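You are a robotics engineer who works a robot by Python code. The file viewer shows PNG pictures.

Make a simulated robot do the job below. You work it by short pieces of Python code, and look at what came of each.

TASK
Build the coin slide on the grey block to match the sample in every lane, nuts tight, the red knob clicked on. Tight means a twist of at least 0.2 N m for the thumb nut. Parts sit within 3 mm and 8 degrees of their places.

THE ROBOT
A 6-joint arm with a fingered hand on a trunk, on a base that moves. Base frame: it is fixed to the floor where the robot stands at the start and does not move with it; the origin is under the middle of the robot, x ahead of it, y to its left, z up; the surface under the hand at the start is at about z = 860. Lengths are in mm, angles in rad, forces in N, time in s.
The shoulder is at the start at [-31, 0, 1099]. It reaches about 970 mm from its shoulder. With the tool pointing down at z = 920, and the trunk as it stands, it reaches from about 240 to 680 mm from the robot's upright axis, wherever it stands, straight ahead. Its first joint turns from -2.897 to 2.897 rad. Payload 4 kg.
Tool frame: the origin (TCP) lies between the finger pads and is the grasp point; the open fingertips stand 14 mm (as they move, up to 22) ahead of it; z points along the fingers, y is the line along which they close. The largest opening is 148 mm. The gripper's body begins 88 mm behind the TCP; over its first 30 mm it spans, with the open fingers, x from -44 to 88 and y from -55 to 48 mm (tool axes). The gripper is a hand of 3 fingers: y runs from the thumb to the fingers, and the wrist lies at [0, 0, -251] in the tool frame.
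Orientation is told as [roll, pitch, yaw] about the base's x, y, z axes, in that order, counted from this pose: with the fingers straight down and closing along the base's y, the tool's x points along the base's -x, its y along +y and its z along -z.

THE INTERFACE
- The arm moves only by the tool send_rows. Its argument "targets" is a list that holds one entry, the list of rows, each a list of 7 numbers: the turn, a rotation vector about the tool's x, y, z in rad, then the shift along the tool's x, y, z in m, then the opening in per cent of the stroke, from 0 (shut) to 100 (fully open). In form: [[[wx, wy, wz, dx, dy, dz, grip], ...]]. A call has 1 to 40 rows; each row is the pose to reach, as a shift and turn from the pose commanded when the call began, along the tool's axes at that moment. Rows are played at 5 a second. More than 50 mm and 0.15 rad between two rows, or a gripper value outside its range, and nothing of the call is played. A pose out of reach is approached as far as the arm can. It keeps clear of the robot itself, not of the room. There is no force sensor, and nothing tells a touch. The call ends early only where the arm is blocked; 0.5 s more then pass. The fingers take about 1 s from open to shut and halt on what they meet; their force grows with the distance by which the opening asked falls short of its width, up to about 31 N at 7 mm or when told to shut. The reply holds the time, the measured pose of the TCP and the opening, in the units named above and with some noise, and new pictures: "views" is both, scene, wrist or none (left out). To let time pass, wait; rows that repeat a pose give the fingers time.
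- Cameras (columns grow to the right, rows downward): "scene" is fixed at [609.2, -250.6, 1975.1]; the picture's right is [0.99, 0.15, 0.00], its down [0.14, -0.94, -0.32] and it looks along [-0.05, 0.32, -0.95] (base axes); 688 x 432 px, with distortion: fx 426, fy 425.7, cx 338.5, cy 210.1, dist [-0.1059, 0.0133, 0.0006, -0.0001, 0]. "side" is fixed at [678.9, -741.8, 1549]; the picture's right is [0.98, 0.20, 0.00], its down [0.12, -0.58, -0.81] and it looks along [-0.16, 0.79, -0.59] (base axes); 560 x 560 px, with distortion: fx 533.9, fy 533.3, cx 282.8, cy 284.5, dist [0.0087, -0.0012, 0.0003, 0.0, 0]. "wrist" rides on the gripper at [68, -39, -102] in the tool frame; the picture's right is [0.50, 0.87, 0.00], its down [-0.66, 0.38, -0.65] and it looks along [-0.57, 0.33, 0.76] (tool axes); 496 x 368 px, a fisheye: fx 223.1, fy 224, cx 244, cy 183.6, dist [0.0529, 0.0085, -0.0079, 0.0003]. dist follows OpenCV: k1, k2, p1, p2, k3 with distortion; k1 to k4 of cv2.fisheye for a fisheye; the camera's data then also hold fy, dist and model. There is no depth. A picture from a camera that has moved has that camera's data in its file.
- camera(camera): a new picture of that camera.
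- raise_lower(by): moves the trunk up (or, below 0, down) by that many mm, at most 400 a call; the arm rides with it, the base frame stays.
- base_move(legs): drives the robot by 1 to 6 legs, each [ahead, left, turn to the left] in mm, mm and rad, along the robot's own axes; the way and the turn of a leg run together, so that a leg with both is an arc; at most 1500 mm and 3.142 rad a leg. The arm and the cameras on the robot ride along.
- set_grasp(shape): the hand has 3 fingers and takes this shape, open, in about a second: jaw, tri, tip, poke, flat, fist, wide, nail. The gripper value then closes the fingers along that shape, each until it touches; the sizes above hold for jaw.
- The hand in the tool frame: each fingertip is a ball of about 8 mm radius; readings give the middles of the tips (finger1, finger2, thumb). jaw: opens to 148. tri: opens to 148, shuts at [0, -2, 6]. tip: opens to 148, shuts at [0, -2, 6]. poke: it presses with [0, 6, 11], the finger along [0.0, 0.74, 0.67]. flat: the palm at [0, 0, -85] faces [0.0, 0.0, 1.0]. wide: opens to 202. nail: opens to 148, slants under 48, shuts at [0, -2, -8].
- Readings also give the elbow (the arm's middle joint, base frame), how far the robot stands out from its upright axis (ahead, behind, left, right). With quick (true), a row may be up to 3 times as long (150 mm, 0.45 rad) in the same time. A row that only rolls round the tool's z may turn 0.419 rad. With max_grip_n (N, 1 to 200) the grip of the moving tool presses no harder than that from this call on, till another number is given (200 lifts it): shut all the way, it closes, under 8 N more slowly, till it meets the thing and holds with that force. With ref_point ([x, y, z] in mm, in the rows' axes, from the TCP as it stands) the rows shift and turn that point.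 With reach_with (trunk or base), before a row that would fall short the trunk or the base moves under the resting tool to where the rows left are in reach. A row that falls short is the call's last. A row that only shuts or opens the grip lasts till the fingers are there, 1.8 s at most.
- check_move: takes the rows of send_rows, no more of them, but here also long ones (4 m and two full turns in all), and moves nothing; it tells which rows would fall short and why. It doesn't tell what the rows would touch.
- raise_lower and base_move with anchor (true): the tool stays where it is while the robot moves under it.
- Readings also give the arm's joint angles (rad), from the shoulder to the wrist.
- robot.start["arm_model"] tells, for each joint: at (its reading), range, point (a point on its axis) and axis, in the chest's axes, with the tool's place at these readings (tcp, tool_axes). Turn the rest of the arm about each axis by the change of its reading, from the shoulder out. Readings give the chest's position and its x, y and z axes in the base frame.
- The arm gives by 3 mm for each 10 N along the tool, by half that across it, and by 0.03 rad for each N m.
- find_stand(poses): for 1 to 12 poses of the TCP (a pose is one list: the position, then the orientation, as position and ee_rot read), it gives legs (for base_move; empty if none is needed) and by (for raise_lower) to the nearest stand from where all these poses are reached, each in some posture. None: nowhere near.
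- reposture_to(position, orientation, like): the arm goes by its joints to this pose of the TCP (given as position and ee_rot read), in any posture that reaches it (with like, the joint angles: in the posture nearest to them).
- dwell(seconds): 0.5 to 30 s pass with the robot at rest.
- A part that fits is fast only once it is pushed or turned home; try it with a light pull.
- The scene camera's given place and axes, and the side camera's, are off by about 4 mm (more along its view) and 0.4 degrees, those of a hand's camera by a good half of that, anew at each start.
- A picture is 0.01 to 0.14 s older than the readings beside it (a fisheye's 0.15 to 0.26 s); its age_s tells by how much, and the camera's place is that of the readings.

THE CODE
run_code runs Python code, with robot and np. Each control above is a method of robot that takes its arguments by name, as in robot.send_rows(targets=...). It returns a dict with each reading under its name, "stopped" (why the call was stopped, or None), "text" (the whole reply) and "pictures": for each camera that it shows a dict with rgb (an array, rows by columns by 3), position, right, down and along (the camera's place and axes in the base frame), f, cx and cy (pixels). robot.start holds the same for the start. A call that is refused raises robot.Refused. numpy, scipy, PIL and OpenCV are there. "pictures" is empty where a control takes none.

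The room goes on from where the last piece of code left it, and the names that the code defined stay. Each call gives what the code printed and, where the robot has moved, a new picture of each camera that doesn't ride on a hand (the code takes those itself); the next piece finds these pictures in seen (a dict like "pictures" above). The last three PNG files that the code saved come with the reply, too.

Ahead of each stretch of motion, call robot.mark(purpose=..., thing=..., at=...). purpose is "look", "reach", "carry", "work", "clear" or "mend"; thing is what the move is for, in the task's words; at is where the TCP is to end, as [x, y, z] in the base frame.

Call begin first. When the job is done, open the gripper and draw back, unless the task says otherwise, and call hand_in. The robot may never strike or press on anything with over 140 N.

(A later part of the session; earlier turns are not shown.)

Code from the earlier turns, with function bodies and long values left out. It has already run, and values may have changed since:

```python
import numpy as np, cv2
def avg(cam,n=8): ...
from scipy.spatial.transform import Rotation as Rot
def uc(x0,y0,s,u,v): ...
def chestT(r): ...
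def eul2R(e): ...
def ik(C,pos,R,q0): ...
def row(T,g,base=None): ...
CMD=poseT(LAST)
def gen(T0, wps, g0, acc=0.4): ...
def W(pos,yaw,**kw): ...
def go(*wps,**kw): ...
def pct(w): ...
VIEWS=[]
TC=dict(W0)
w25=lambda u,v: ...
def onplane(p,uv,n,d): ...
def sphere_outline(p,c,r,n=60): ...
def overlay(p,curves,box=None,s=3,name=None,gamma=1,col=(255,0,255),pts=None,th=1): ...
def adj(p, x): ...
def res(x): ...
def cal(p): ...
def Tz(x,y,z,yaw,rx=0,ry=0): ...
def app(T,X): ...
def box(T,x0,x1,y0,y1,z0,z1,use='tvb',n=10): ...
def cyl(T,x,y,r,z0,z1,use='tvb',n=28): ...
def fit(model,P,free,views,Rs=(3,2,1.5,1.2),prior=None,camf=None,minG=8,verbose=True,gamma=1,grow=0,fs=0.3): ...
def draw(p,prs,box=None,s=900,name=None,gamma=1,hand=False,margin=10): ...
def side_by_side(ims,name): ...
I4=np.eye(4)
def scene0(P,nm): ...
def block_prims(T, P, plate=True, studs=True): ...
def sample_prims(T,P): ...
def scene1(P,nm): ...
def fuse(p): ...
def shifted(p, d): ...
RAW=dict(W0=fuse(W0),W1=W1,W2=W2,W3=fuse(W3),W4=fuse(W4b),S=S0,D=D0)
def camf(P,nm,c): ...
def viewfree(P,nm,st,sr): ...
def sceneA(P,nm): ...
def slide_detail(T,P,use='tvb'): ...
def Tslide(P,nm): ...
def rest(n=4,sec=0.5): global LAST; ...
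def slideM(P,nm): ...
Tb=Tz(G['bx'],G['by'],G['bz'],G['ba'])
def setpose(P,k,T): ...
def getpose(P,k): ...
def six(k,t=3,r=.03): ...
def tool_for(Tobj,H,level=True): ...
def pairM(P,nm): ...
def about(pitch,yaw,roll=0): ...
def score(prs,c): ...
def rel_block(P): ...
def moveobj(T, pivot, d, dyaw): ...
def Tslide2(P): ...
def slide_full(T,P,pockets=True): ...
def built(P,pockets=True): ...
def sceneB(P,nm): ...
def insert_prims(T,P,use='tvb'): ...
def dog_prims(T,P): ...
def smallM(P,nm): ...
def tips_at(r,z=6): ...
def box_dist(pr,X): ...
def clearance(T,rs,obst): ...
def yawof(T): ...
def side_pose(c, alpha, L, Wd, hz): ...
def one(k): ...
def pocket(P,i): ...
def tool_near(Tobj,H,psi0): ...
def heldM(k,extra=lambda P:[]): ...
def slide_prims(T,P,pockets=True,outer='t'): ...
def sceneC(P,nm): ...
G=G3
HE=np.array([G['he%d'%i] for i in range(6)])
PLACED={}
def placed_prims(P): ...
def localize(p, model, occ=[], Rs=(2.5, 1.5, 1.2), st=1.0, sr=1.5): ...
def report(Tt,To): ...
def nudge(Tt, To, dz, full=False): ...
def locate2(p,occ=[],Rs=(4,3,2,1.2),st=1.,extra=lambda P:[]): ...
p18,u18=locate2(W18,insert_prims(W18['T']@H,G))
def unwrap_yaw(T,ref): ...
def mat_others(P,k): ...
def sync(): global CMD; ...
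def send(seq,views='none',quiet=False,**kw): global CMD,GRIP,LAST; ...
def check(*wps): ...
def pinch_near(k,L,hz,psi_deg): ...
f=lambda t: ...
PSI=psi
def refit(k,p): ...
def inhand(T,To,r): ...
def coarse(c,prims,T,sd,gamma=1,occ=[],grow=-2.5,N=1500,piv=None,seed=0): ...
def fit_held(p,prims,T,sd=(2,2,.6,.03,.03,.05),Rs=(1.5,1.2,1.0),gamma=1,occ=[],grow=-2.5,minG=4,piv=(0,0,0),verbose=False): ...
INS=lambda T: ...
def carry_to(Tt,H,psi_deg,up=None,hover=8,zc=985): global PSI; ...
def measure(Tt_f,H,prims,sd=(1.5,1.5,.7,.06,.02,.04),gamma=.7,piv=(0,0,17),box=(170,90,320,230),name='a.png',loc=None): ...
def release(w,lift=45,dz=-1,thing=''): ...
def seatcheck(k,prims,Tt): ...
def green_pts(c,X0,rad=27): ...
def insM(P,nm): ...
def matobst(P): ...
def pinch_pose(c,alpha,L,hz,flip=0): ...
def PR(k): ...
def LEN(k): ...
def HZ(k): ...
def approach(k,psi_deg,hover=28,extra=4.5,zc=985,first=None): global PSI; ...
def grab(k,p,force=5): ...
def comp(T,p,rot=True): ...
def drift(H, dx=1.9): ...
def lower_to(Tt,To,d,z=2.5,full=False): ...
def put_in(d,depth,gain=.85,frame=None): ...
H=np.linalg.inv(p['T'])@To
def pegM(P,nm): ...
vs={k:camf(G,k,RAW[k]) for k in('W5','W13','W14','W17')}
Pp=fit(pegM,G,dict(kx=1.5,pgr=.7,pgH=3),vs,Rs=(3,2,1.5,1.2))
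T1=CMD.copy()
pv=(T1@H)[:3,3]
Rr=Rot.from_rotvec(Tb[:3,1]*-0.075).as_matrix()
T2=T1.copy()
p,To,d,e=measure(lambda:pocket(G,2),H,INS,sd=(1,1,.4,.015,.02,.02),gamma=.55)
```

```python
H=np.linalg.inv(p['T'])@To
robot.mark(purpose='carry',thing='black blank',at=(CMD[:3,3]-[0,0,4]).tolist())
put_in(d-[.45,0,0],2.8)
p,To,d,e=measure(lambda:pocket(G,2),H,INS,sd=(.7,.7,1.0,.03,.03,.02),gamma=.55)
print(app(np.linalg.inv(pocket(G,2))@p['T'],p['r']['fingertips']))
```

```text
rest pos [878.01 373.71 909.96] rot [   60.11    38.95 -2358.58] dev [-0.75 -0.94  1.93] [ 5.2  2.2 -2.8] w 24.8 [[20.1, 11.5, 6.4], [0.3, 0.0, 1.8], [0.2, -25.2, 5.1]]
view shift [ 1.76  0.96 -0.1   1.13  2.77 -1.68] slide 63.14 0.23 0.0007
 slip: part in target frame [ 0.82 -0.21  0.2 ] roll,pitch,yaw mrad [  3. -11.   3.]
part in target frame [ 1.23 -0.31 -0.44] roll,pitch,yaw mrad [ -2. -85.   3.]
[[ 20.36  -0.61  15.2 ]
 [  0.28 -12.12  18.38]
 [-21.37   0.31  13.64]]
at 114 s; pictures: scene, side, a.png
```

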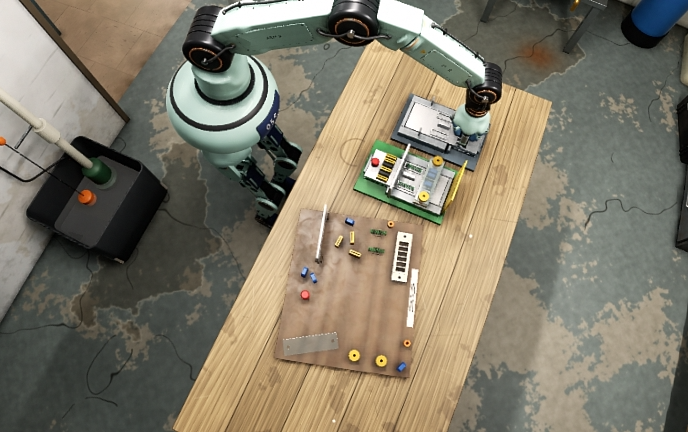

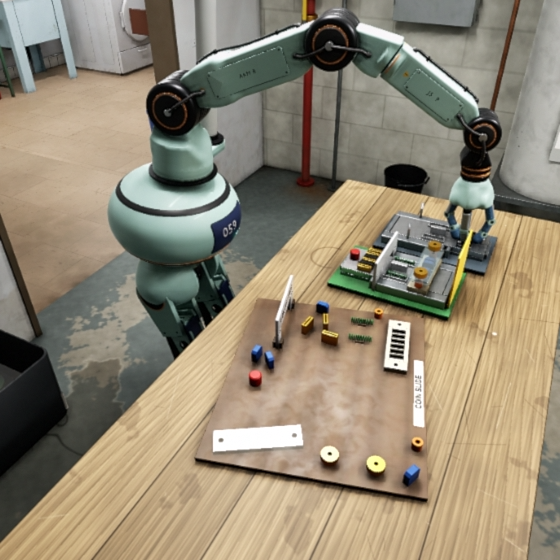

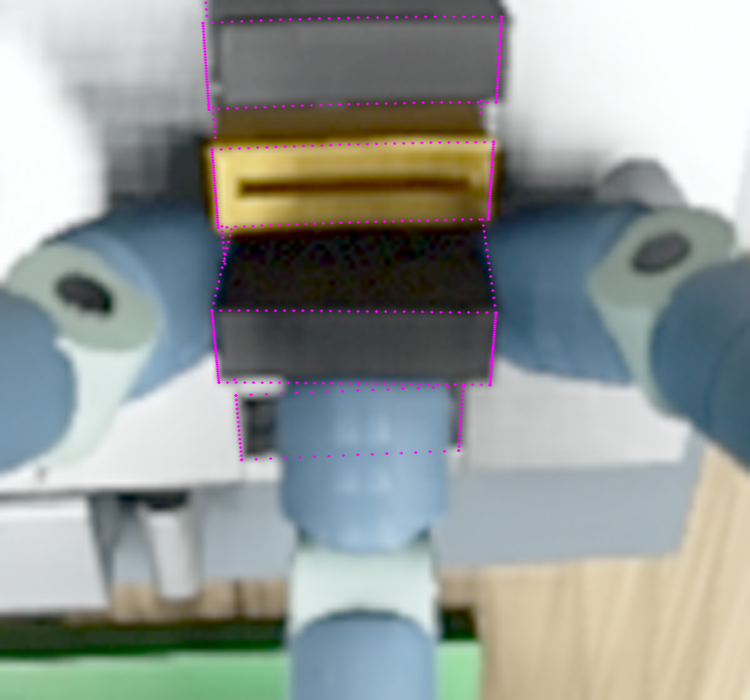

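```python
T1=CMD.copy(); T1[:3,3]+=Tb[:3,:3]@[-1.7,0.1,0.4]
go(dict(T=T1,v=1.0),quiet=True)
release(42,dz=0.8,thing='black blank'); PLACED['K2']=('ins',2)
p,To=seatcheck('K2',lambda T:insert_prims(T,G,'t'),lambda:pocket(G,2)@Tz(0,0,-G['sH'],0))
D1c=camf(G,'D',avg('side',2))
side_by_side([overlay(p,[],(180,60,310,190),5,gamma=.6),overlay(D1c,[],(445,205,505,255),12,gamma=.7)],'a.png')
```

```text
rest pos [871.5  375.42 952.94] rot [   -3.08    -1.61 -2356.25] dev [-0.64  0.22 -0.5 ] [ 1.   3.3 -0.7] w 41.1 [[24.6, 15.2, 5.4], [-25.0, 14.9, 6.2], [0.7, -28.9, 6.2]]
view shift [ 1.65 -0.1  -0.62  0.67  3.57 -3.07] slide 62.64 0.37 0.001
part in target frame [-0.22  1.53 -5.11] roll,pitch,yaw mrad [-36.  -3.  -2.]
at 118 s; pictures: scene, side, a.png
```

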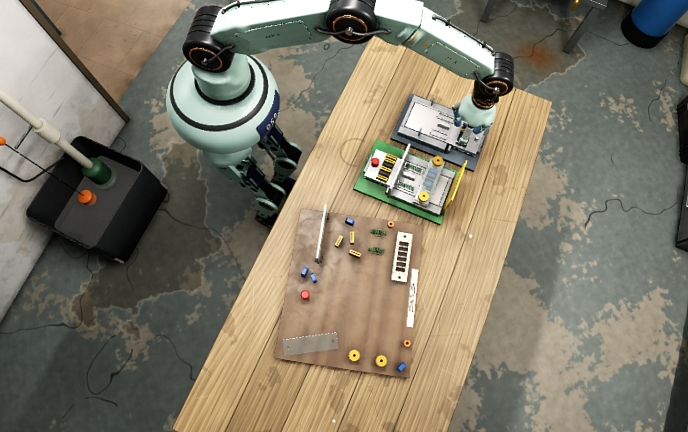

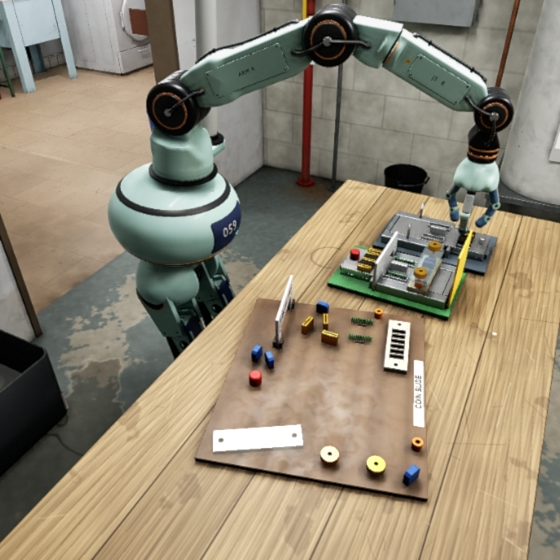

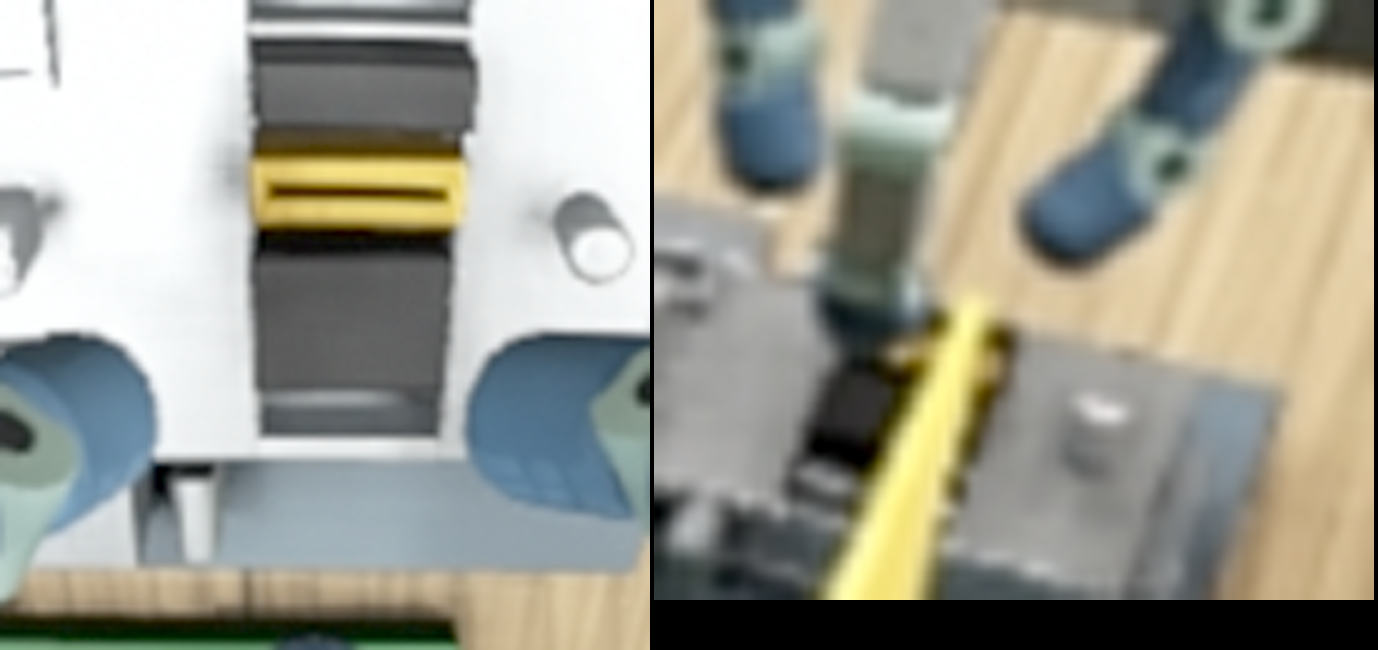

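```python
PLACED.pop('K2')
pK=p
best=[]
for roll,y,z in ((1.57,3,4.7),(1.2,3,1),(0.9,2,-1)):
    T0_=pocket(G,2)@Tz(0,y,z,0,roll,0)
    To=fit_held(pK,INS,T0_,sd=(1,2.5,2,.2,.02,.04),gamma=.55,occ=placed_prims(G),grow=0,piv=(0,0,11),verbose=True); report(pocket(G,2),To); best.append(To)
S1c=camf(G,'S',avg('scene',2))
side_by_side([draw(cal(pK),INS(To),(200,85,290,160),5,gamma=.5) for To in best[:2]]+[draw(D1c,INS(best[0]),(450,225,485,255),12,gamma=.6)],'a.png')
```

```text
h0=-0.14(0.13) h1=-2.43(0.91) h2=-0.62(0.38) h3=0.0680(0.0247) h4=-0.0074(0.0116) h5=0.0196(0.0262)
   W:47/0.24
part in target frame [-0.07  3.6   3.02] roll,pitch,yaw mrad [1638.  -20.   -7.]
h0=-0.32(0.22) h1=-0.78(1.49) h2=-1.68(0.58) h3=0.0045(0.1628) h4=-0.0028(0.0126) h5=-0.0025(0.0392)
   W:20/0.29
part in target frame [-0.29  4.3  -0.29] roll,pitch,yaw mrad [1205.    1.   -4.]
h0=-0.28(0.13) h1=-2.76(1.00) h2=-1.55(0.30) h3=-0.0654(0.1129) h4=-0.0045(0.0128) h5=-0.0129(0.0285)
   W:39/0.26
part in target frame [-0.24  1.03 -4.67] roll,pitch,yaw mrad [834.   7. -12.]
at 118 s; pictures: a.png
```

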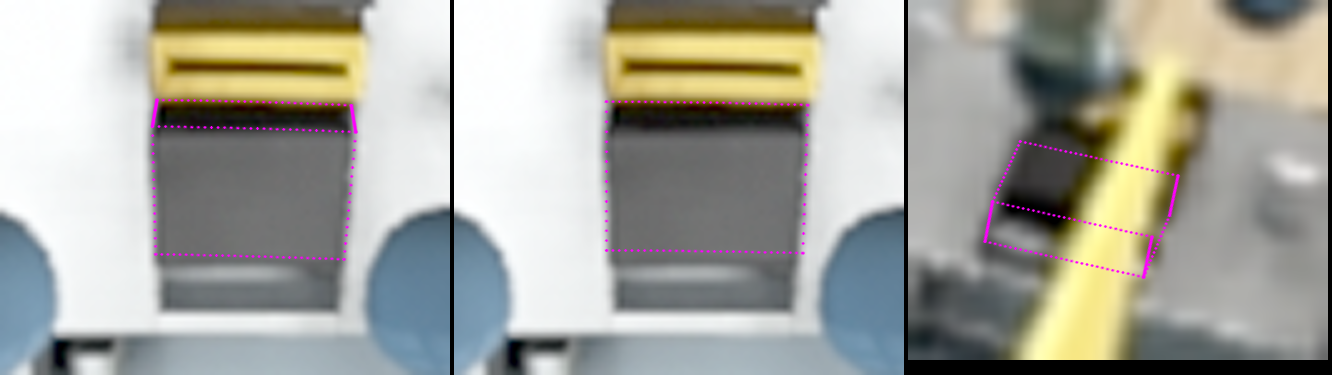

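```python
Tk=pocket(G,2)@Tz(-0.1,4.8,4.7,0,np.pi/2,0)
psi=G['ba']; pc=app(Tk,[0,0,16.5]); pg=pc+eul2R([0,0,psi])@np.array([0,-14.0,0]); print(pc,pg)
robot.mark(purpose='mend',thing='black blank',at=[float(pg[0]),float(pg[1]),908])
y0=unwrap_yaw(CMD,PSI)
wp=[W([pg[0],pg[1]+10,957],psi,w=.145)]; check(*wp); go(*wp,quiet=True); PSI=psi
LAST=robot.set_grasp(shape='nail'); GRIP=100; print(LAST['fingertips'],LAST['position'])
go(W([pg[0],pg[1]+3,950],psi,v=6,g=pct(47)),W([pg[0],pg[1],935],psi,v=6))
p0=rest(); pN,u=locate2(p0,INS(Tk)); G.update(u)
draw(cal(pN),INS(Tk),(130,60,360,260),1000,'a.png',gamma=.6);
```

```text
[879.4  375.63 894.4 ] [875.63 362.15 894.4 ]
[[67.4, 39.4, 7.8], [-68.5, 40.0, 6.3], [0.2, -80.1, 6.9]] [874.9, 372.8, 956.0]
t 124.7 pos [876.8, 362.8, 935.1] dev [1.17 0.65 0.1 ] w 55.4 tips [[28.0, 15.4, -6.5], [-28.4, 15.6, -6.7], [-0.2, -36.5, -0.4]]
rest pos [876.09 363.13 933.99] rot [   1.14    0.25 -273.91] dev [ 0.46  0.98 -1.01] [ 1.2 -0.1 -1.5] w 46.8 [[24.9, 13.9, -8.3], [-25.6, 14.1, -9.2], [0.8, -31.0, -5.8]]
view shift [ 0.17 -1.21 -0.12  0.38  1.57 -1.43] slide 62.37 -0.32 -0.0015
at 125 s; pictures: scene, side, a.png
```

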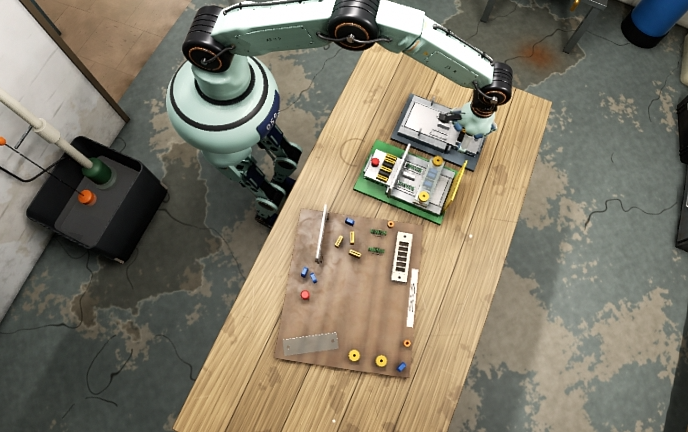

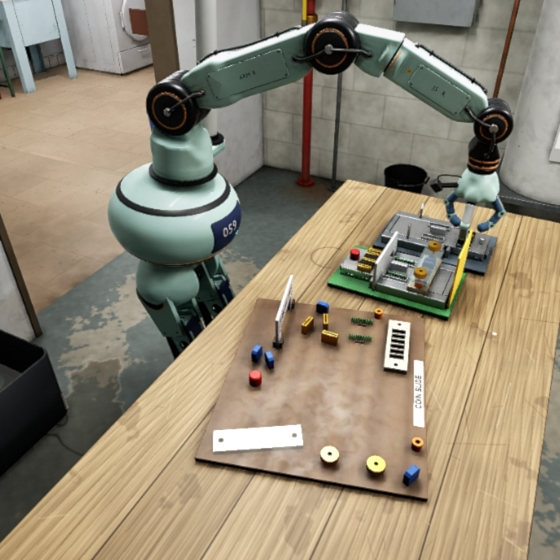

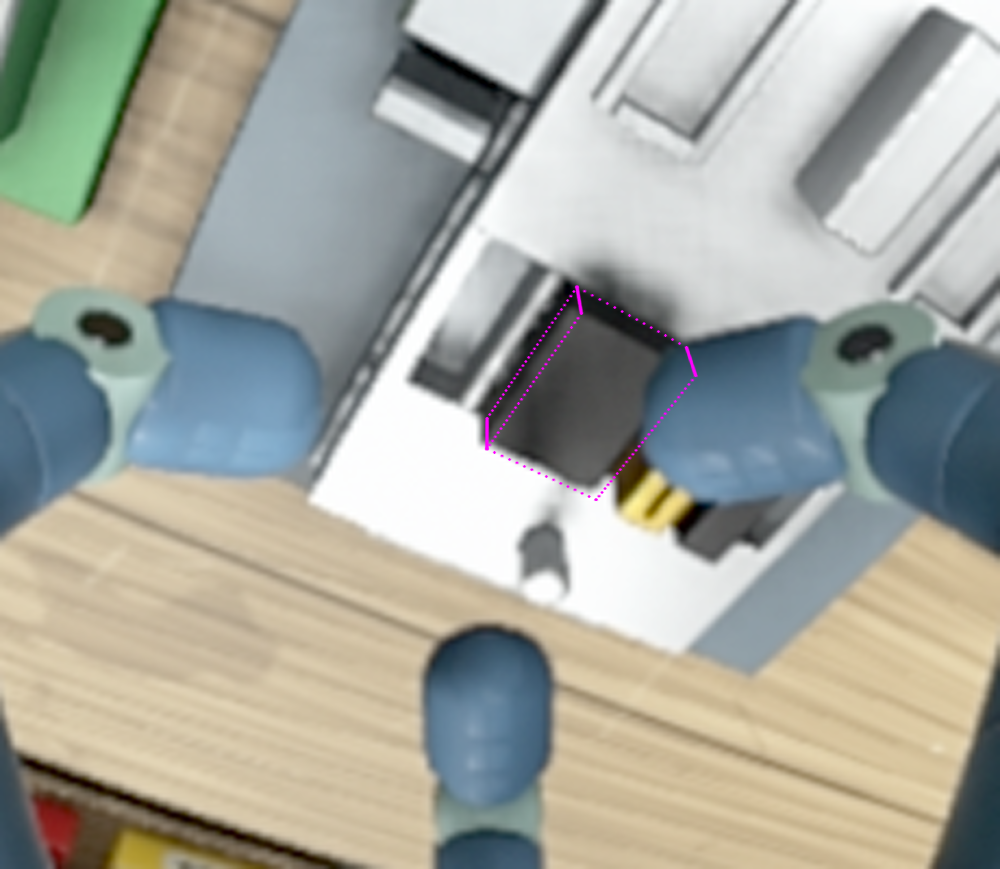

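```python
TCc=adj(TC,HE)
def joint_on(f,uv,off=9):
    e={'T':np.array([0,-1.,0]),'F1':np.array([.866,.5,0])}[f]; n={'T':np.array([1.,0,0]),'F1':np.array([.5,-.866,0])}[f]
    X=onplane(TCc,np.array(uv,float),n,off); return round(X@e,1),round(X[2],1)
k=1000/230
print('nail47 DIP',joint_on('T',uc(130,60,k,103,327)),joint_on('F1',uc(130,60,k,865,345)))
print('jaw148',joint_on('T',w25(261,287)),joint_on('F1',w25(948,287)),'PIP',joint_on('T',w25(231,407)),joint_on('F1',w25(981,411)))
print('jaw60',joint_on('T',w25(417,353)),joint_on('F1',w25(817,328)),'PIP',joint_on('T',w25(268,408)),joint_on('F1',w25(928,412)))
k=1000/380; print('jaw28',joint_on('T',uc(60,0,k,348,395)),joint_on('F1',uc(60,0,k,632,371)),'PIP',joint_on('T',uc(60,0,k,190,438)),joint_on('F1',uc(60,0,k,755,443)))
D1c=camf(G,'D',avg('side',3)); S1c=camf(G,'S',avg('scene',3))
tips=app(pN['T'],pN['r']['fingertips'])
side_by_side([overlay(pN,[],(20,80,480,300),900,gamma=.7),overlay(D1c,[sphere_outline(D1c,c,8) for c in tips],(435,190,515,250),8,gamma=.7)],'a.png')
```

```text
nail47 DIP (np.float64(52.2), np.float64(-12.4)) (np.float64(51.0), np.float64(-15.7))
jaw148 (np.float64(77.8), np.float64(-13.3)) (np.float64(77.6), np.float64(-14.0)) PIP (np.float64(66.5), np.float64(-43.6)) (np.float64(66.7), np.float64(-45.1))
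jaw60 (np.float64(45.3), np.float64(-12.6)) (np.float64(52.1), np.float64(-9.0)) PIP (np.float64(61.7), np.float64(-40.8)) (np.float64(60.0), np.float64(-41.0))
jaw28 (np.float64(32.5), np.float64(-10.8)) (np.float64(38.4), np.float64(-7.2)) PIP (np.float64(52.8), np.float64(-37.1)) (np.float64(51.4), np.float64(-37.7))
at 125 s; pictures: a.png
```

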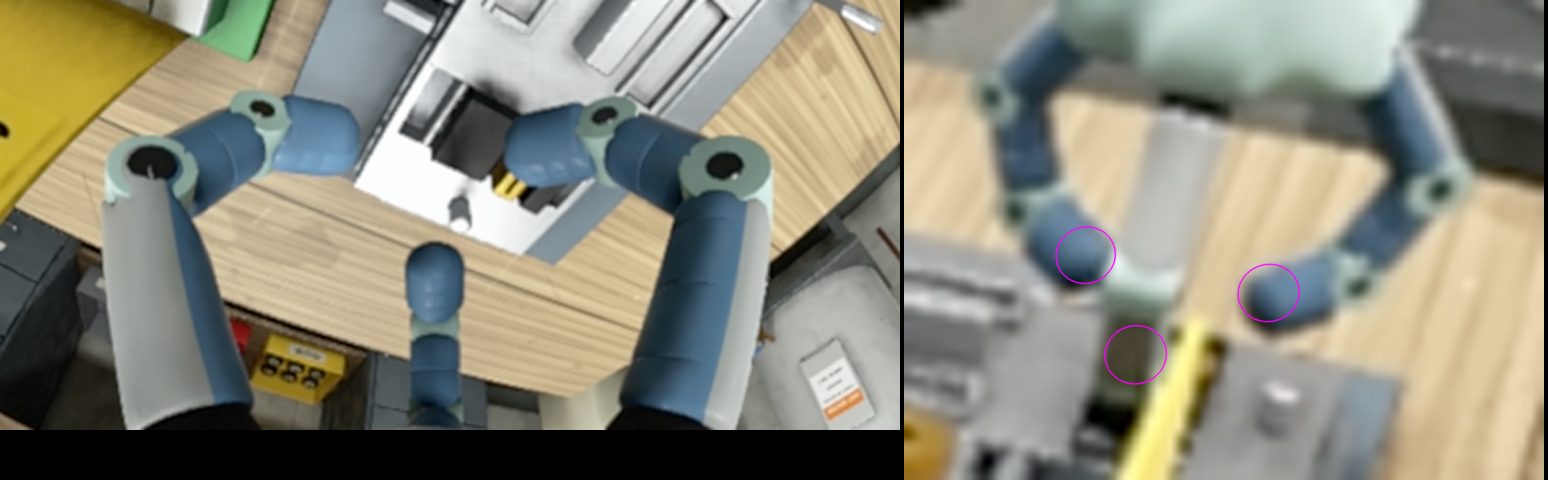

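```python
def finger_pts(tips,shape=None):
    out=[]
    nail=(shape=='nail') if shape else (np.mean([t[2] for t in tips])<-3)
    for j,tip in enumerate(tips):
        tip=np.array(tip,float); e=[np.array([.866,.5,0]),np.array([-.866,.5,0]),np.array([0,-1.,0])][j]; r=tip@e; ez=np.array([0,0,1.])
        if nail: sl=np.radians(73); 
        else: sl=np.radians(np.interp(r,[8,22,38,82],[55,51 if j<2 else 33,44 if j<2 else 22,-13]))
        ax=np.sin(sl)*e-np.cos(sl)*ez; do=np.cos(sl)*e+np.sin(sl)*ez
        dip=tip+ax*(23.5 if nail else 21); t0=tip+do*1.5
        pip=(np.interp(r,[8,30],[52,63])*e-42*ez) if nail else np.interp(r,[0,22,38,82],[42,52,61,66.6])*e-np.interp(r,[0,22,38,82],[33,37.4,41,44.5])*ez
        base=36*e-95*ez
        for A,B,ra,rb in ((t0,dip,10,10),(dip,pip,10,12),(pip,base,12.5,13)):
            for t in np.linspace(0,1,9): out.append(np.r_[A+(B-A)*t,ra+(rb-ra)*t])
    return np.array(out)
def nail_tips(r): return [[.866*r,.5*r,-8.6],[-.866*r,.5*r,-8.6],[0,-r-2,-6]]
def clearance(T,rs,obst,tf=tips_at,allv=False):
    res={}
    for r in rs:
        Fp=finger_pts(tf(r)); Fp=np.r_[Fp,[[0,0,-130,50],[0,0,-190,50],[0,0,-250,55],[75,-43,-115,25]]]; X=app(T,Fp[:,:3])
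        for k,prs in obst.items():
            for pr in prs:
                if pr['k'] in('box','cyl'):
                    d=box_dist(pr,X)-Fp[:,3]; i=d.argmin()
                    if d[i]<res.get(k,(1e9,))[0]: res[k]=(round(float(d[i]),1),k,['F1','F2','T','palm'][min(i//27,3)],int(i%27),round(float(r),1))
    o=sorted(res.values()); return o[:5] if allv else o[0]
pN,u=locate2(p0,INS(Tk)); G.update(u)
P={'h%d'%i:0. for i in range(6)}
Tf=lambda P:Tk@Tz(0,0,11,0)@Tz(P['h0'],P['h1'],P['h2'],P['h5'],P['h3'],P['h4'])@Tz(0,0,-11,0)
T_=fit_held(pN,INS,Tk,sd=(1,2,2,.15,.03,.04),gamma=.55,occ=placed_prims(G),grow=0,piv=(0,0,11),verbose=True); report(pocket(G,2),T_)
P=fit(lambda P,nm:INS(Tf(P))+placed_prims(G),P,dict(h0=1,h1=2,h2=2,h3=.15,h4=.03,h5=.04),{'K':cal(pK),'N':cal(pN)},Rs=(4,3,2,1.5,1.2),gamma=.55,minG=4); Tk2=Tf(P); report(pocket(G,2),Tk2)
print(app(np.linalg.inv(pocket(G,2))@Tk2,[[0,4.7,0],[0,-4.7,0],[0,4.7,22.5],[0,-4.7,22.5]]))
side_by_side([draw(cal(pK),INS(Tk2),(200,85,290,160),5,gamma=.5),draw(cal(pN),INS(Tk2),(220,110,310,190),5,gamma=.5)],'a.png')
```

```text
view shift [ 0.14 -1.21 -0.08  0.54  1.1  -1.44] slide 62.4 -0.31 -0.0019
h0=0.06(0.42) h1=-1.62(0.88) h2=2.25(0.32) h3=0.1514(0.0279) h4=0.0693(0.0100) h5=0.0048(0.0338)
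   W:41/0.48
part in target frame [-0.56  3.25  4.74] roll,pitch,yaw mrad [1722.   -5.   72.]
h0=0.05(0.09) h1=-1.86(0.22) h2=1.08(0.09) h3=0.0299(0.0168) h4=0.0010(0.0059) h5=0.0289(0.0188)
   K:47/0.36 N:41/0.13
part in target frame [0.17 4.57 3.16] roll,pitch,yaw mrad [1601.  -29.    4.]
[[  0.04   4.43   7.86]
 [  0.31   4.71  -1.53]
 [  0.14 -18.06   7.19]
 [  0.41 -17.78  -2.2 ]]
at 125 s; pictures: a.png
```

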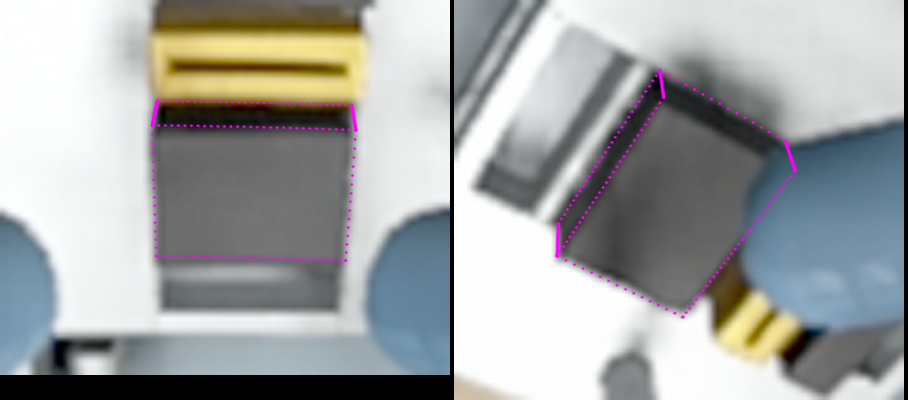

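```python
def blockobst():
    Ts=Tslide2(G); Tb_=getpose(G,'b'); sd=slide_detail(Ts,G); b=block_prims(Tb_,G); TS=Tz(G['Sx'],G['Sy'],G['bz'],G['Sa'])
    return dict(fin=sd[:1],rims=sd[1:],peg=[cyl(Ts,G['kx'],0,4.5,0,14)],placed=placed_prims(G),slide=[box(Ts,-110,110,-45,45,-11,0)],block=[q for q in b if q['k'] in('box','cyl')],
      sample=[q for q in sample_prims(TS,G) if q['k'] in('box','cyl')])
Tb=getpose(G,'b'); Ts=Tslide2(G)
def leanT(pin,beta,psi,axis,piv=(0,13,-8.6)):
    R=Rot.from_rotvec(np.asarray(axis)*beta).as_matrix()@eul2R([0,0,psi]); T=np.eye(4); T[:3,:3]=R; T[:3,3]=pin-R@np.array(piv,float); return T
ob=blockobst()
for yy in(-19,-21.5):
  for beta in(0,.15,.26,.35):
    T=leanT(app(Ts,[G['px'],yy,13]),beta,G['ba'],Tb[:3,0])
    print(yy,beta,clearance(T,[29.5,26],ob,nail_tips,True))
```

```text
-19 0 [(-5.4, 'fin', 'F1', 8, 29.5), (-3.4, 'peg', 'F2', 5, 29.5), (1.6, 'slide', 'F1', 0, 26.0), (5.9, 'rims', 'F1', 3, 29.5), (12.1, 'placed', 'F2', 0, 29.5)]
-19 0.15 [(-3.7, 'fin', 'F1', 8, 29.5), (-2.2, 'peg', 'F2', 5, 29.5), (1.6, 'slide', 'F1', 0, 26.0), (6.3, 'rims', 'F1', 3, 29.5), (10.5, 'block', 'T', 0, 26.0)]
-19 0.26 [(-2.3, 'fin', 'F1', 8, 29.5), (-1.3, 'peg', 'F2', 4, 29.5), (1.7, 'slide', 'F1', 0, 26.0), (6.6, 'rims', 'F1', 3, 29.5), (6.7, 'block', 'T', 0, 26.0)]
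-19 0.35 [(-1.2, 'fin', 'F1', 8, 29.5), (-0.7, 'peg', 'F2', 4, 29.5), (1.5, 'slide', 'T', 0, 26.0), (3.7, 'block', 'T', 0, 26.0), (6.8, 'rims', 'F1', 3, 29.5)]
-21.5 0 [(-4.2, 'fin', 'F1', 8, 29.5), (-1.2, 'peg', 'F2', 6, 29.5), (1.6, 'slide', 'F1', 0, 26.0), (4.7, 'rims', 'F1', 4, 29.5), (12.7, 'block', 'F1', 0, 29.5)]
-21.5 0.15 [(-2.4, 'fin', 'F1', 8, 29.5), (-0.1, 'peg', 'F2', 5, 29.5), (1.6, 'slide', 'F1', 0, 26.0), (5.3, 'rims', 'F1', 4, 29.5), (12.4, 'block', 'T', 0, 26.0)]
-21.5 0.26 [(-1.0, 'fin', 'F1', 8, 29.5), (0.8, 'peg', 'F2', 5, 29.5), (1.7, 'slide', 'F1', 0, 26.0), (5.7, 'rims', 'F1', 3, 29.5), (7.9, 'block', 'T', 0, 29.5)]
-21.5 0.35 [(0.3, 'fin', 'F1', 8, 29.5), (1.6, 'peg', 'F2', 4, 29.5), (1.7, 'slide', 'F1', 0, 26.0), (4.2, 'block', 'T', 0, 29.5), (5.9, 'rims', 'F1', 3, 29.5)]
at 125 s; pictures: none, as the robot has not moved
```

```python
beta=.35
Tg=leanT(app(Ts,[G['px']+0.7,-21.0,13]),beta,G['ba'],Tb[:3,0])
print(clearance(Tg,[29.5],{'sample':ob['sample']},nail_tips))
off=pN['T'][:3,3]-pN['cmd'][:3,3]; print(off)
T1=Tg.copy(); T1[:3,3]-=off*[1,1,0]; T1[2,3]+=3.5; T0_=T1.copy(); T0_[2,3]+=18
wp=[dict(T=T0_,v=10,w=.08,b=5),dict(T=T1,v=5)]; check(*wp); go(*wp,quiet=True)
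p0=rest(); pM,u=locate2(p0,INS(Tk2)); G.update(u); Ts=Tslide2(G)
print(app(np.linalg.inv(Ts@Tz(G['px'],0,0,0))@pM['T'],pM['r']['fingertips']))
draw(cal(pM),INS(Tk2)+[built(G)[2]]+slide_detail(Ts,G)[:1],(130,80,370,280),900,'a.png',gamma=.6);
```

```text
(10.4, 'sample', 'palm', 0, 29.5)
[ 0.6  -0.23 -1.09]
rest pos [875.88 364.3  892.97] rot [ 351.23    1.68 -272.42] dev [-0.07  0.53 -0.69] [ 1.6  1.3 -0. ] w 48.1 [[26.7, 15.3, -7.6], [-26.8, 15.9, -7.9], [0.3, -31.4, -8.4]]
view shift [ 0.43 -0.64 -0.54 -1.52 -0.59  0.38] slide 62.66 -0.93 -0.003
[[-26.51 -17.84  15.13]
 [ 26.99 -17.2   15.58]
 [  0.03 -61.9   -0.14]]
at 128 s; pictures: scene, side, a.png
```

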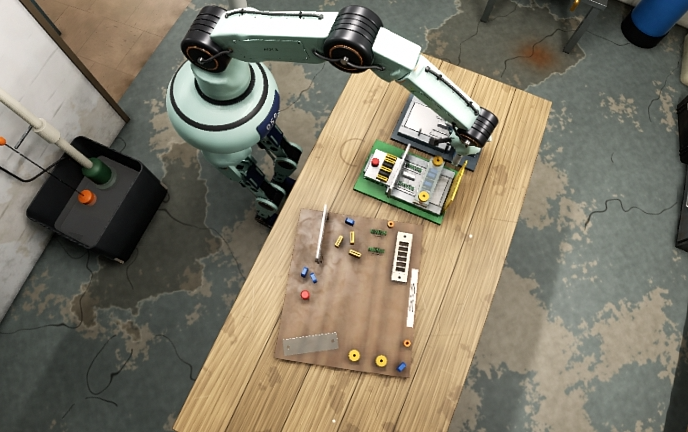

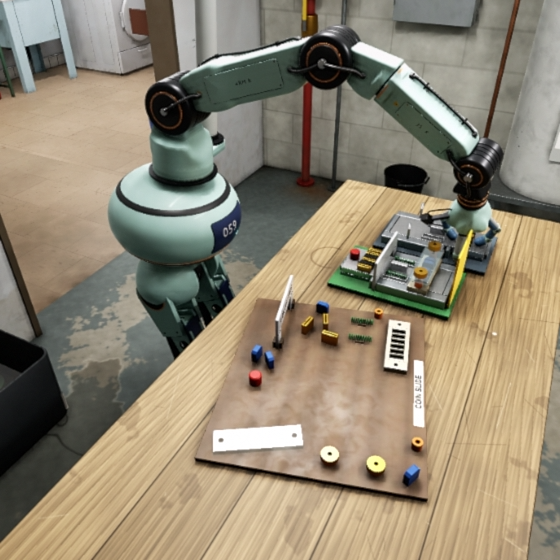

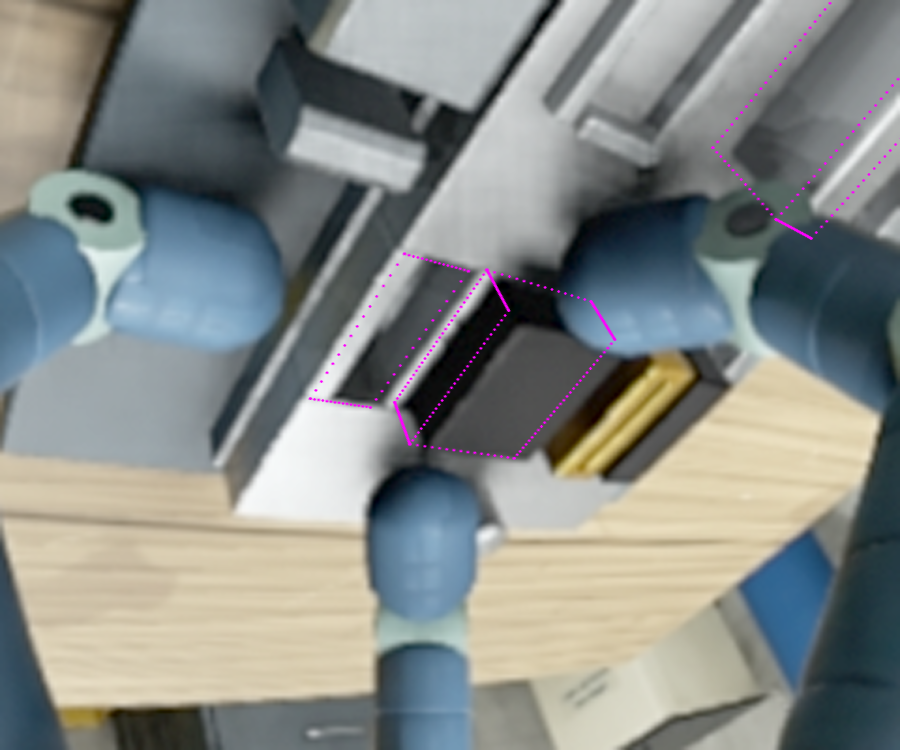

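```python
def locate2(p,occ=[],Rs=(2,1.5,1.2),st=1.5,extra=lambda P:[],slide=True):
    oc=[dict(q,use='') for q in occ]; c=cal(p); piv=p['T'][:3,3]
    base=built(G)+placed_prims(G)+extra(G)
    M=coarse(c,lambda T:[dict(q,T=T@q['T']) for q in base],np.eye(4),(st,st,st*.8,.002,.002,.002),occ=oc,grow=0,N=800,piv=piv)
    Mi=np.linalg.inv(M); d0=np.r_[app(Mi,piv)-piv,Rot.from_matrix(Mi[:3,:3]).as_rotvec()*1000]
    P=dict(G); f=dict(s2x=1,s2y=.5,s2a=.003) if slide else {}; pr={}
    for i in range(6): P['W_%d'%i]=d0[i]; f['W_%d'%i]=st if i<3 else 2; pr['W_%d'%i]=0
    P=fit(lambda P,nm:built(P)+placed_prims(P)+extra(P)+oc,P,f,{'W':p},Rs=Rs,camf=camf,verbose=False,prior=pr)
    d=np.array([P['W_%d'%i] for i in range(6)]); print('view shift',d,'slide',round(P['s2x'],2),round(P['s2y'],2),round(P['s2a'],4))
    return shifted(p,d),{k:P[k] for k in('s2x','s2y','s2a')}
G.update(s2x=62.6,s2y=.3,s2a=0.001)
pM,u=locate2(p0,INS(Tk2),st=2.5)
pN2,uN=locate2(VIEWS[-2],INS(Tk2),st=2)
side_by_side([draw(cal(pM),built({**G,**u})+INS(Tk2),(100,0,440,260),800,gamma=.6,hand=True),draw(cal(pN2),built({**G,**uN})+INS(Tk2),(100,0,440,260),800,gamma=.8,hand=True)],'a.png')
```

```text
view shift [ 0.26 -2.17 -0.99 -3.3  -3.03 -0.65] slide 62.44 -0.14 0.0008
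view shift [ 0.16 -1.22 -0.1   0.77  1.43 -1.48] slide 62.44 -0.3 -0.0016
at 128 s; pictures: a.png
```

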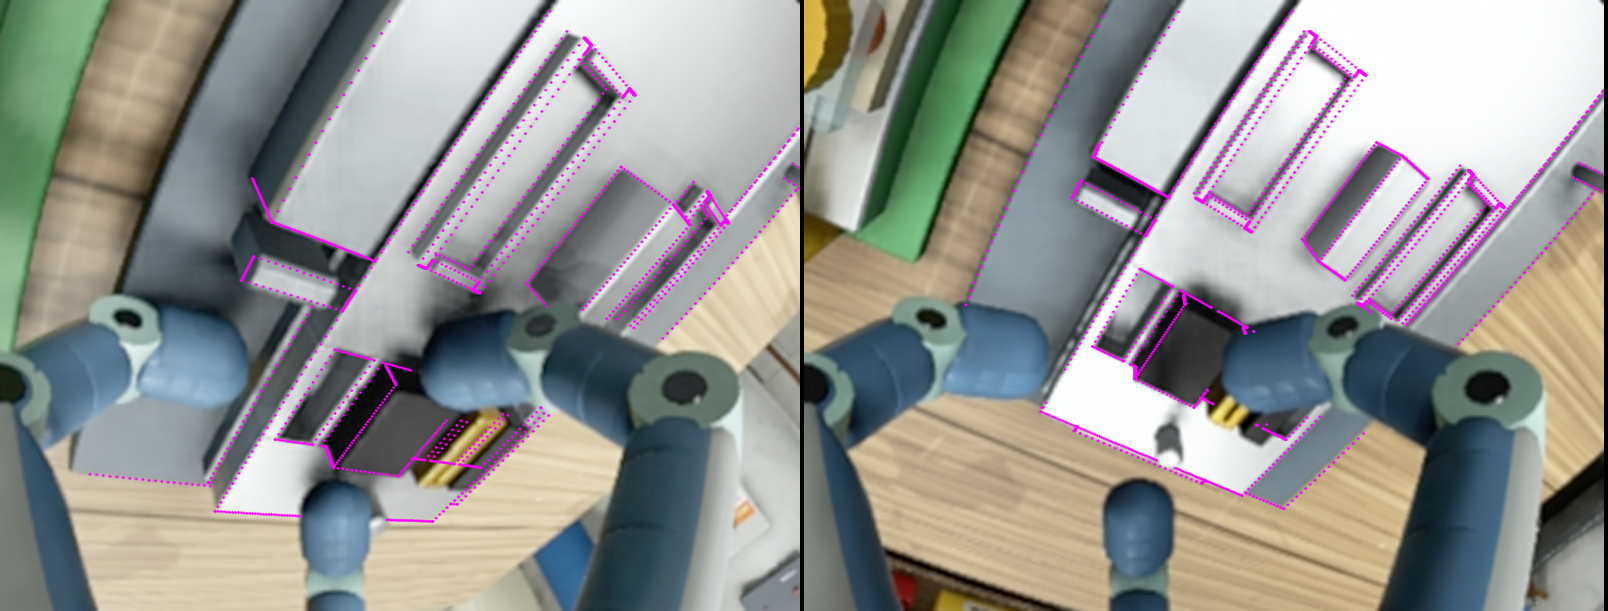

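```python
G.update(u); Ts=Tslide2(G)
print(app(np.linalg.inv(Ts@Tz(G['px'],0,0,0))@pM['T'],pM['r']['fingertips']))
T1=CMD.copy(); T1[:3,3]+=Tb[:3,:3]@[0,1.0,-2.5]
go(dict(T=T1,v=1.5))
send([(T1,pct(33))],max_grip_n=6)
p0=rest(sec=1.0); pQ,u=locate2(p0,INS(Tk2),st=2.5)
print(app(np.linalg.inv(Ts@Tz(G['px'],0,0,0))@pQ['T'],pQ['r']['fingertips']))
draw(cal(pQ),INS(Tk2),(170,120,340,260),800,'a.png',gamma=.55);
```

```text
[[-26.13 -20.24  14.59]
 [ 27.37 -19.85  15.19]
 [  0.24 -64.44  -0.56]]
t 129.2 pos [875.9, 365.0, 893.1] dev [-0.32  0.27  1.94] w 48.1 tips [[26.4, 15.3, -7.4], [-26.8, 15.9, -7.9], [0.3, -31.4, -8.4]]
t 130.7 pos [876.1, 365.4, 892.6] dev [-0.12  0.67  1.44] w 33.0 tips [[22.2, 12.5, -7.5], [-22.0, 12.1, -8.3], [-0.1, -24.1, -7.4]]
rest pos [875.83 365.43 892.19] rot [ 350.09    1.48 -272.79] dev [-0.4   0.7   1.02] [ 0.5  1.4 -0.4] w 33.3 [[22.1, 12.8, -7.4], [-22.1, 13.7, -8.1], [0.5, -26.0, -8.2]]
view shift [ 0.23 -2.27 -1.35 -2.61 -1.96 -0.79] slide 62.2 -0.17 0.0014
[[-21.88 -21.54  12.43]
 [ 22.32 -21.02  13.45]
 [ -0.33 -58.32  -0.03]]
at 132 s; pictures: scene, side, a.png
```

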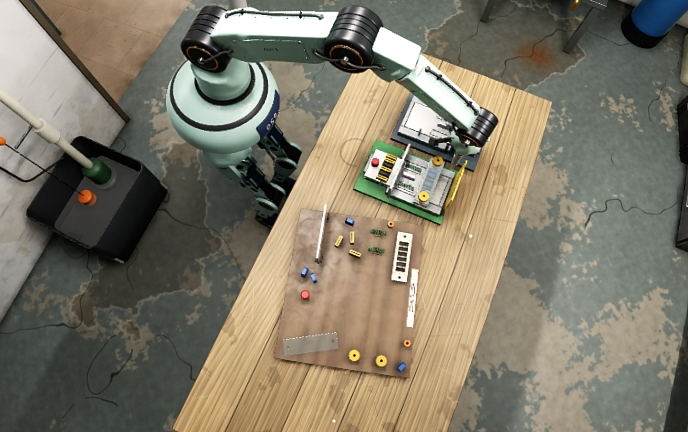

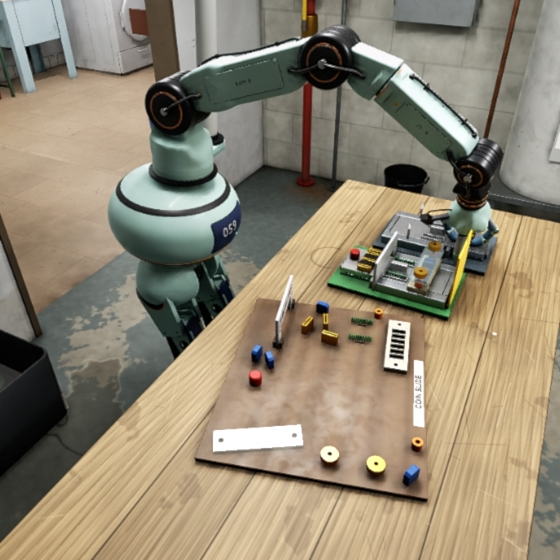

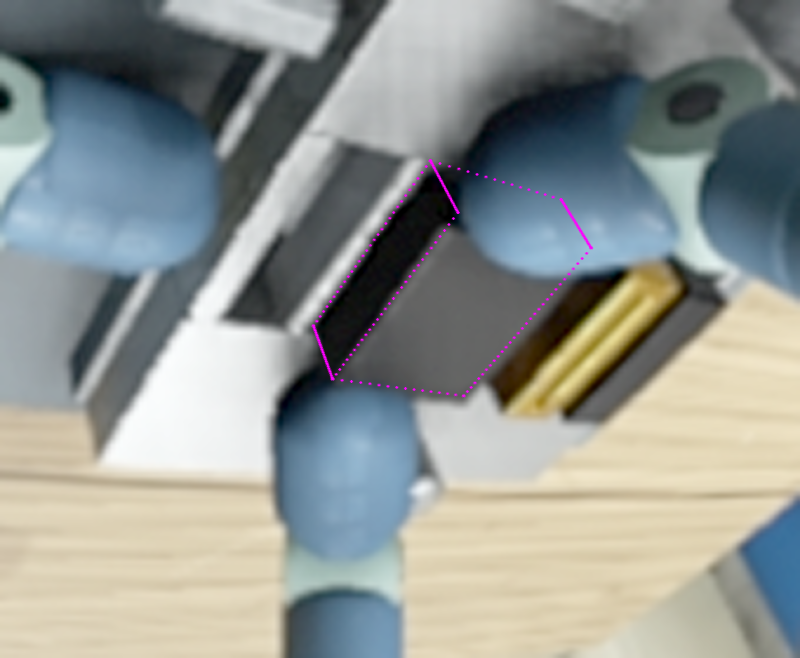

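```python
send([(CMD.copy(),pct(28.5))],max_grip_n=6)
T1=CMD.copy(); T1[2,3]+=8; T2=CMD.copy(); T2[:3,3]+=Tb[:3,:3]@[0,6,32]
go(dict(T=T1,v=5,b=3),dict(T=T2,v=9))
pR=rest()
H=np.linalg.inv(pQ['T'])@Tk2
To=fit_held(pR,INS,pR['T']@H,sd=(1.5,2,2,.15,.04,.06),gamma=.55,grow=-1,piv=(0,0,19),verbose=True); report(pR['T']@H,To); inhand(pR['T'],To,pR['r'])
draw(cal(pR),INS(To),(170,120,340,260),800,'a.png',gamma=.55);
```

```text
t 132.8 pos [876.1, 364.7, 892.0] dev [-0.12 -0.03  0.84] w 31.9 tips [[21.0, 10.4, -8.1], [-21.0, 11.0, -7.3], [0.5, -20.7, -10.2]]
t 134.5 pos [878.5, 370.5, 923.1] dev [ 0.66 -0.01 -0.06] w 31.3 tips [[21.3, 9.8, -8.3], [-20.4, 10.4, -9.8], [0.5, -20.7, -10.2]]
rest pos [878.82 370.14 922.63] rot [ 350.07    2.13 -271.63] dev [ 0.98 -0.37 -0.54] [0.6 2.  0.8] w 31.3 [[21.3, 9.8, -8.3], [-20.4, 10.4, -9.8], [0.5, -20.7, -10.2]]
h0=1.66(0.60) h1=-0.61(0.66) h2=1.12(0.62) h3=0.1357(0.0126) h4=-0.0193(0.0122) h5=-0.0076(0.0161)
   W:38/0.14
part in target frame [2.04 1.96 1.3 ] roll,pitch,yaw mrad [136. -19.  -8.]
tips in part frame F1,F2,T [[-22.7, 10.9, 19.4], [19.0, 11.6, 18.6], [-1.6, 6.8, 49.5]]
at 135 s; pictures: scene, side, a.png
```

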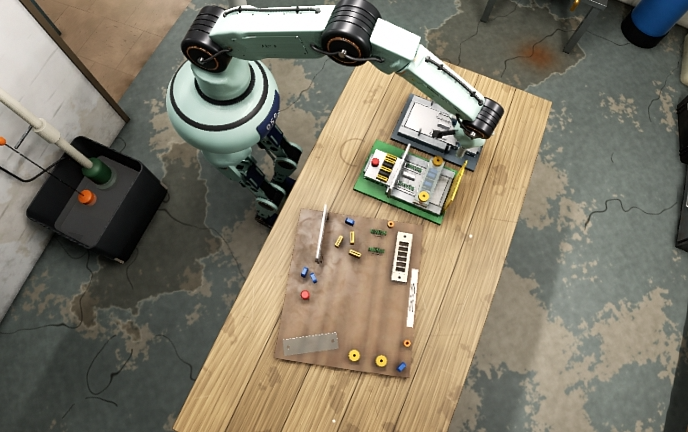

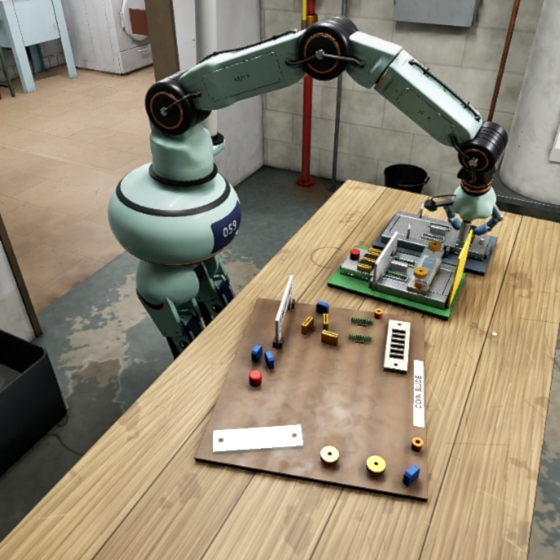

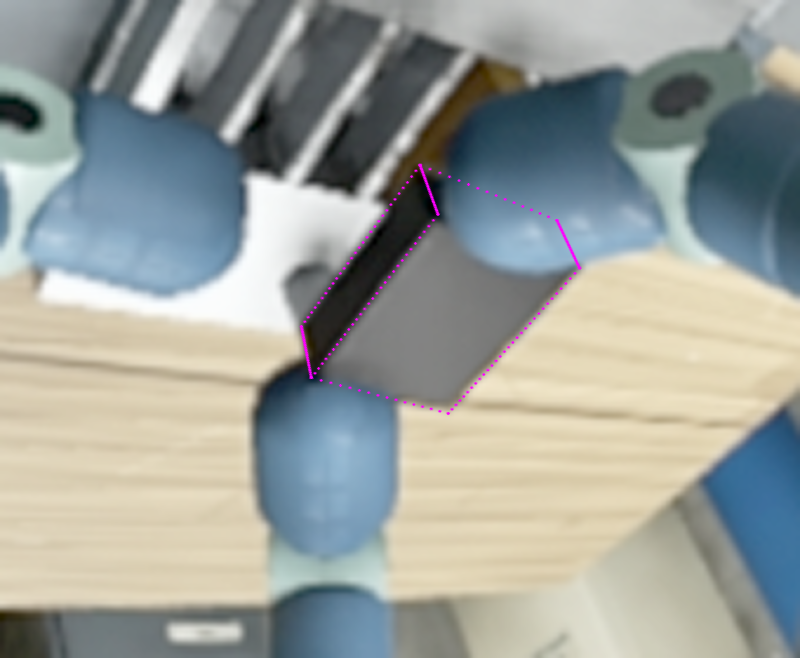

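```python
H=np.linalg.inv(pR['T'])@To
# slide the estimate along the line of sight until the tips are symmetric about it
cam_t=app(np.linalg.inv(pR['T']),cal(pR)['position']); v=cam_t-app(H,[0,0,11]); v/=np.linalg.norm(v)
mid=lambda H:app(np.linalg.inv(H),pR['r']['fingertips'])[:2].mean(0)
k=0.7*mid(H)[0]/(H[:3,0]@v); H[:3,3]+=k*v; print(k,mid(H))
Tst=Tb@Tz(-49,0,0.1,np.pi/2)
ob=blockobst(); ob['table']=[box(I4,300,1200,-500,800,800,861.5)]
tf=lambda r:pR['r']['fingertips'] if r==0 else nail_tips(r)
for tilt in(0,.08):
    Tt=Tst@Tz(0,0,0,0,tilt,0)@np.linalg.inv(H); print(Tt[:3,3],Tt[:3,2],clearance(Tt,[0,30],ob,tf,True))
C=chestT(LAST); print(LAST['joint angles'])
q=np.array(LAST['joint angles'])
Tt=Tst@np.linalg.inv(H)
Tm1=CMD.copy(); Tm1[:3,3]=[850,405,975]; Tm1[:3,:3]=eul2R([0,0,0.0])
Tm2=Tt.copy(); Tm2[:3,3]+=[-5,0,70]
seq=gen(CMD,[dict(T=Tm1,b=25,v=25),dict(T=Tm2,b=20,v=25,w=.11),dict(T=Tt,v=10)],GRIP)
for T,_ in seq[::3]+seq[-1:]:
    q,e=ik(C,T[:3,3],T[:3,:3],q); print(T[:3,3].round(0),q,round(e,1),clearance(T,[0],ob,tf)[:3])
print(robot.check_move(targets=[[row(*s) for s in seq]])['text'])
```

```text
2.5391043436233436 [-0.54  9.55 17.64]
[719.33 439.09 915.56] [ 0.94 -0.29 -0.18] [(-3.1, 'block', 'F2', 6, 30.0), (5.1, 'slide', 'F2', 1, 30.0), (17.5, 'table', 'F2', 18, 30.0), (45.1, 'sample', 'F1', 18, 30.0), (75.4, 'rims', 'F2', 0, 30.0)]
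[721.32 438.53 915.39] [ 0.92 -0.28 -0.26] [(-2.5, 'block', 'F2', 6, 30.0), (5.0, 'slide', 'F2', 1, 30.0), (21.1, 'table', 'F2', 18, 30.0), (46.7, 'sample', 'F1', 18, 30.0), (74.5, 'rims', 'F2', 0, 30.0)]
[-0.017, 1.0, 0.0, 1.058, 0.414, 1.016, -1.7]
[875. 374. 928.] [-0.03  0.98  0.    1.08  0.37  1.01 -1.69] 0.0 (29.2, 'fin', 'F1')
[851. 401. 968.] [-0.18  0.86  0.    1.16  0.02  1.05 -1.58] 0.0 (58.1, 'fin', 'F1')
[829. 410. 977.] [-0.28  0.71  0.    1.46 -0.3   0.79 -1.46] 0.0 (61.3, 'block', 'F1')
[805. 416. 979.] [-0.38  0.6   0.    1.75 -0.84  0.58 -1.08] 0.0 (54.0, 'block', 'F1')
[781. 422. 980.] [-0.47  0.56  0.    2.   -1.57  0.6  -0.47] 0.0 (47.0, 'block', 'F2')
[757. 428. 982.] [-0.53  0.59  0.    2.2  -2.07  0.86 -0.09] 0.0 (40.8, 'block', 'F2')
[733. 434. 984.] [-0.56  0.69  0.    2.36 -2.35  1.23  0.05] 0.0 (52.7, 'block', 'F2')
[716. 439. 974.] [-0.55  0.84  0.    2.42 -2.5   1.56  0.07] 0.0 (56.8, 'block', 'F2')
[717. 439. 945.] [-0.54  0.94  0.    2.37 -2.51  1.6   0.09] 0.0 (28.2, 'block', 'F2')
[719. 439. 919.] [-0.54  1.02  0.    2.32 -2.51  1.62  0.11] 0.0 (3.3, 'block', 'F2')
[719. 439. 916.] [-0.54  1.03  0.    2.32 -2.51  1.63  0.11] 0.0 (0.7, 'block', 'F2')
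every row is in reach
fingertips at the last pose, as now bent (base frame): [[703.0, 422.0, 908.0], [715.0, 462.0, 907.0], [713.0, 441.0, 938.0]]
at 135 s; pictures: scene, side
```

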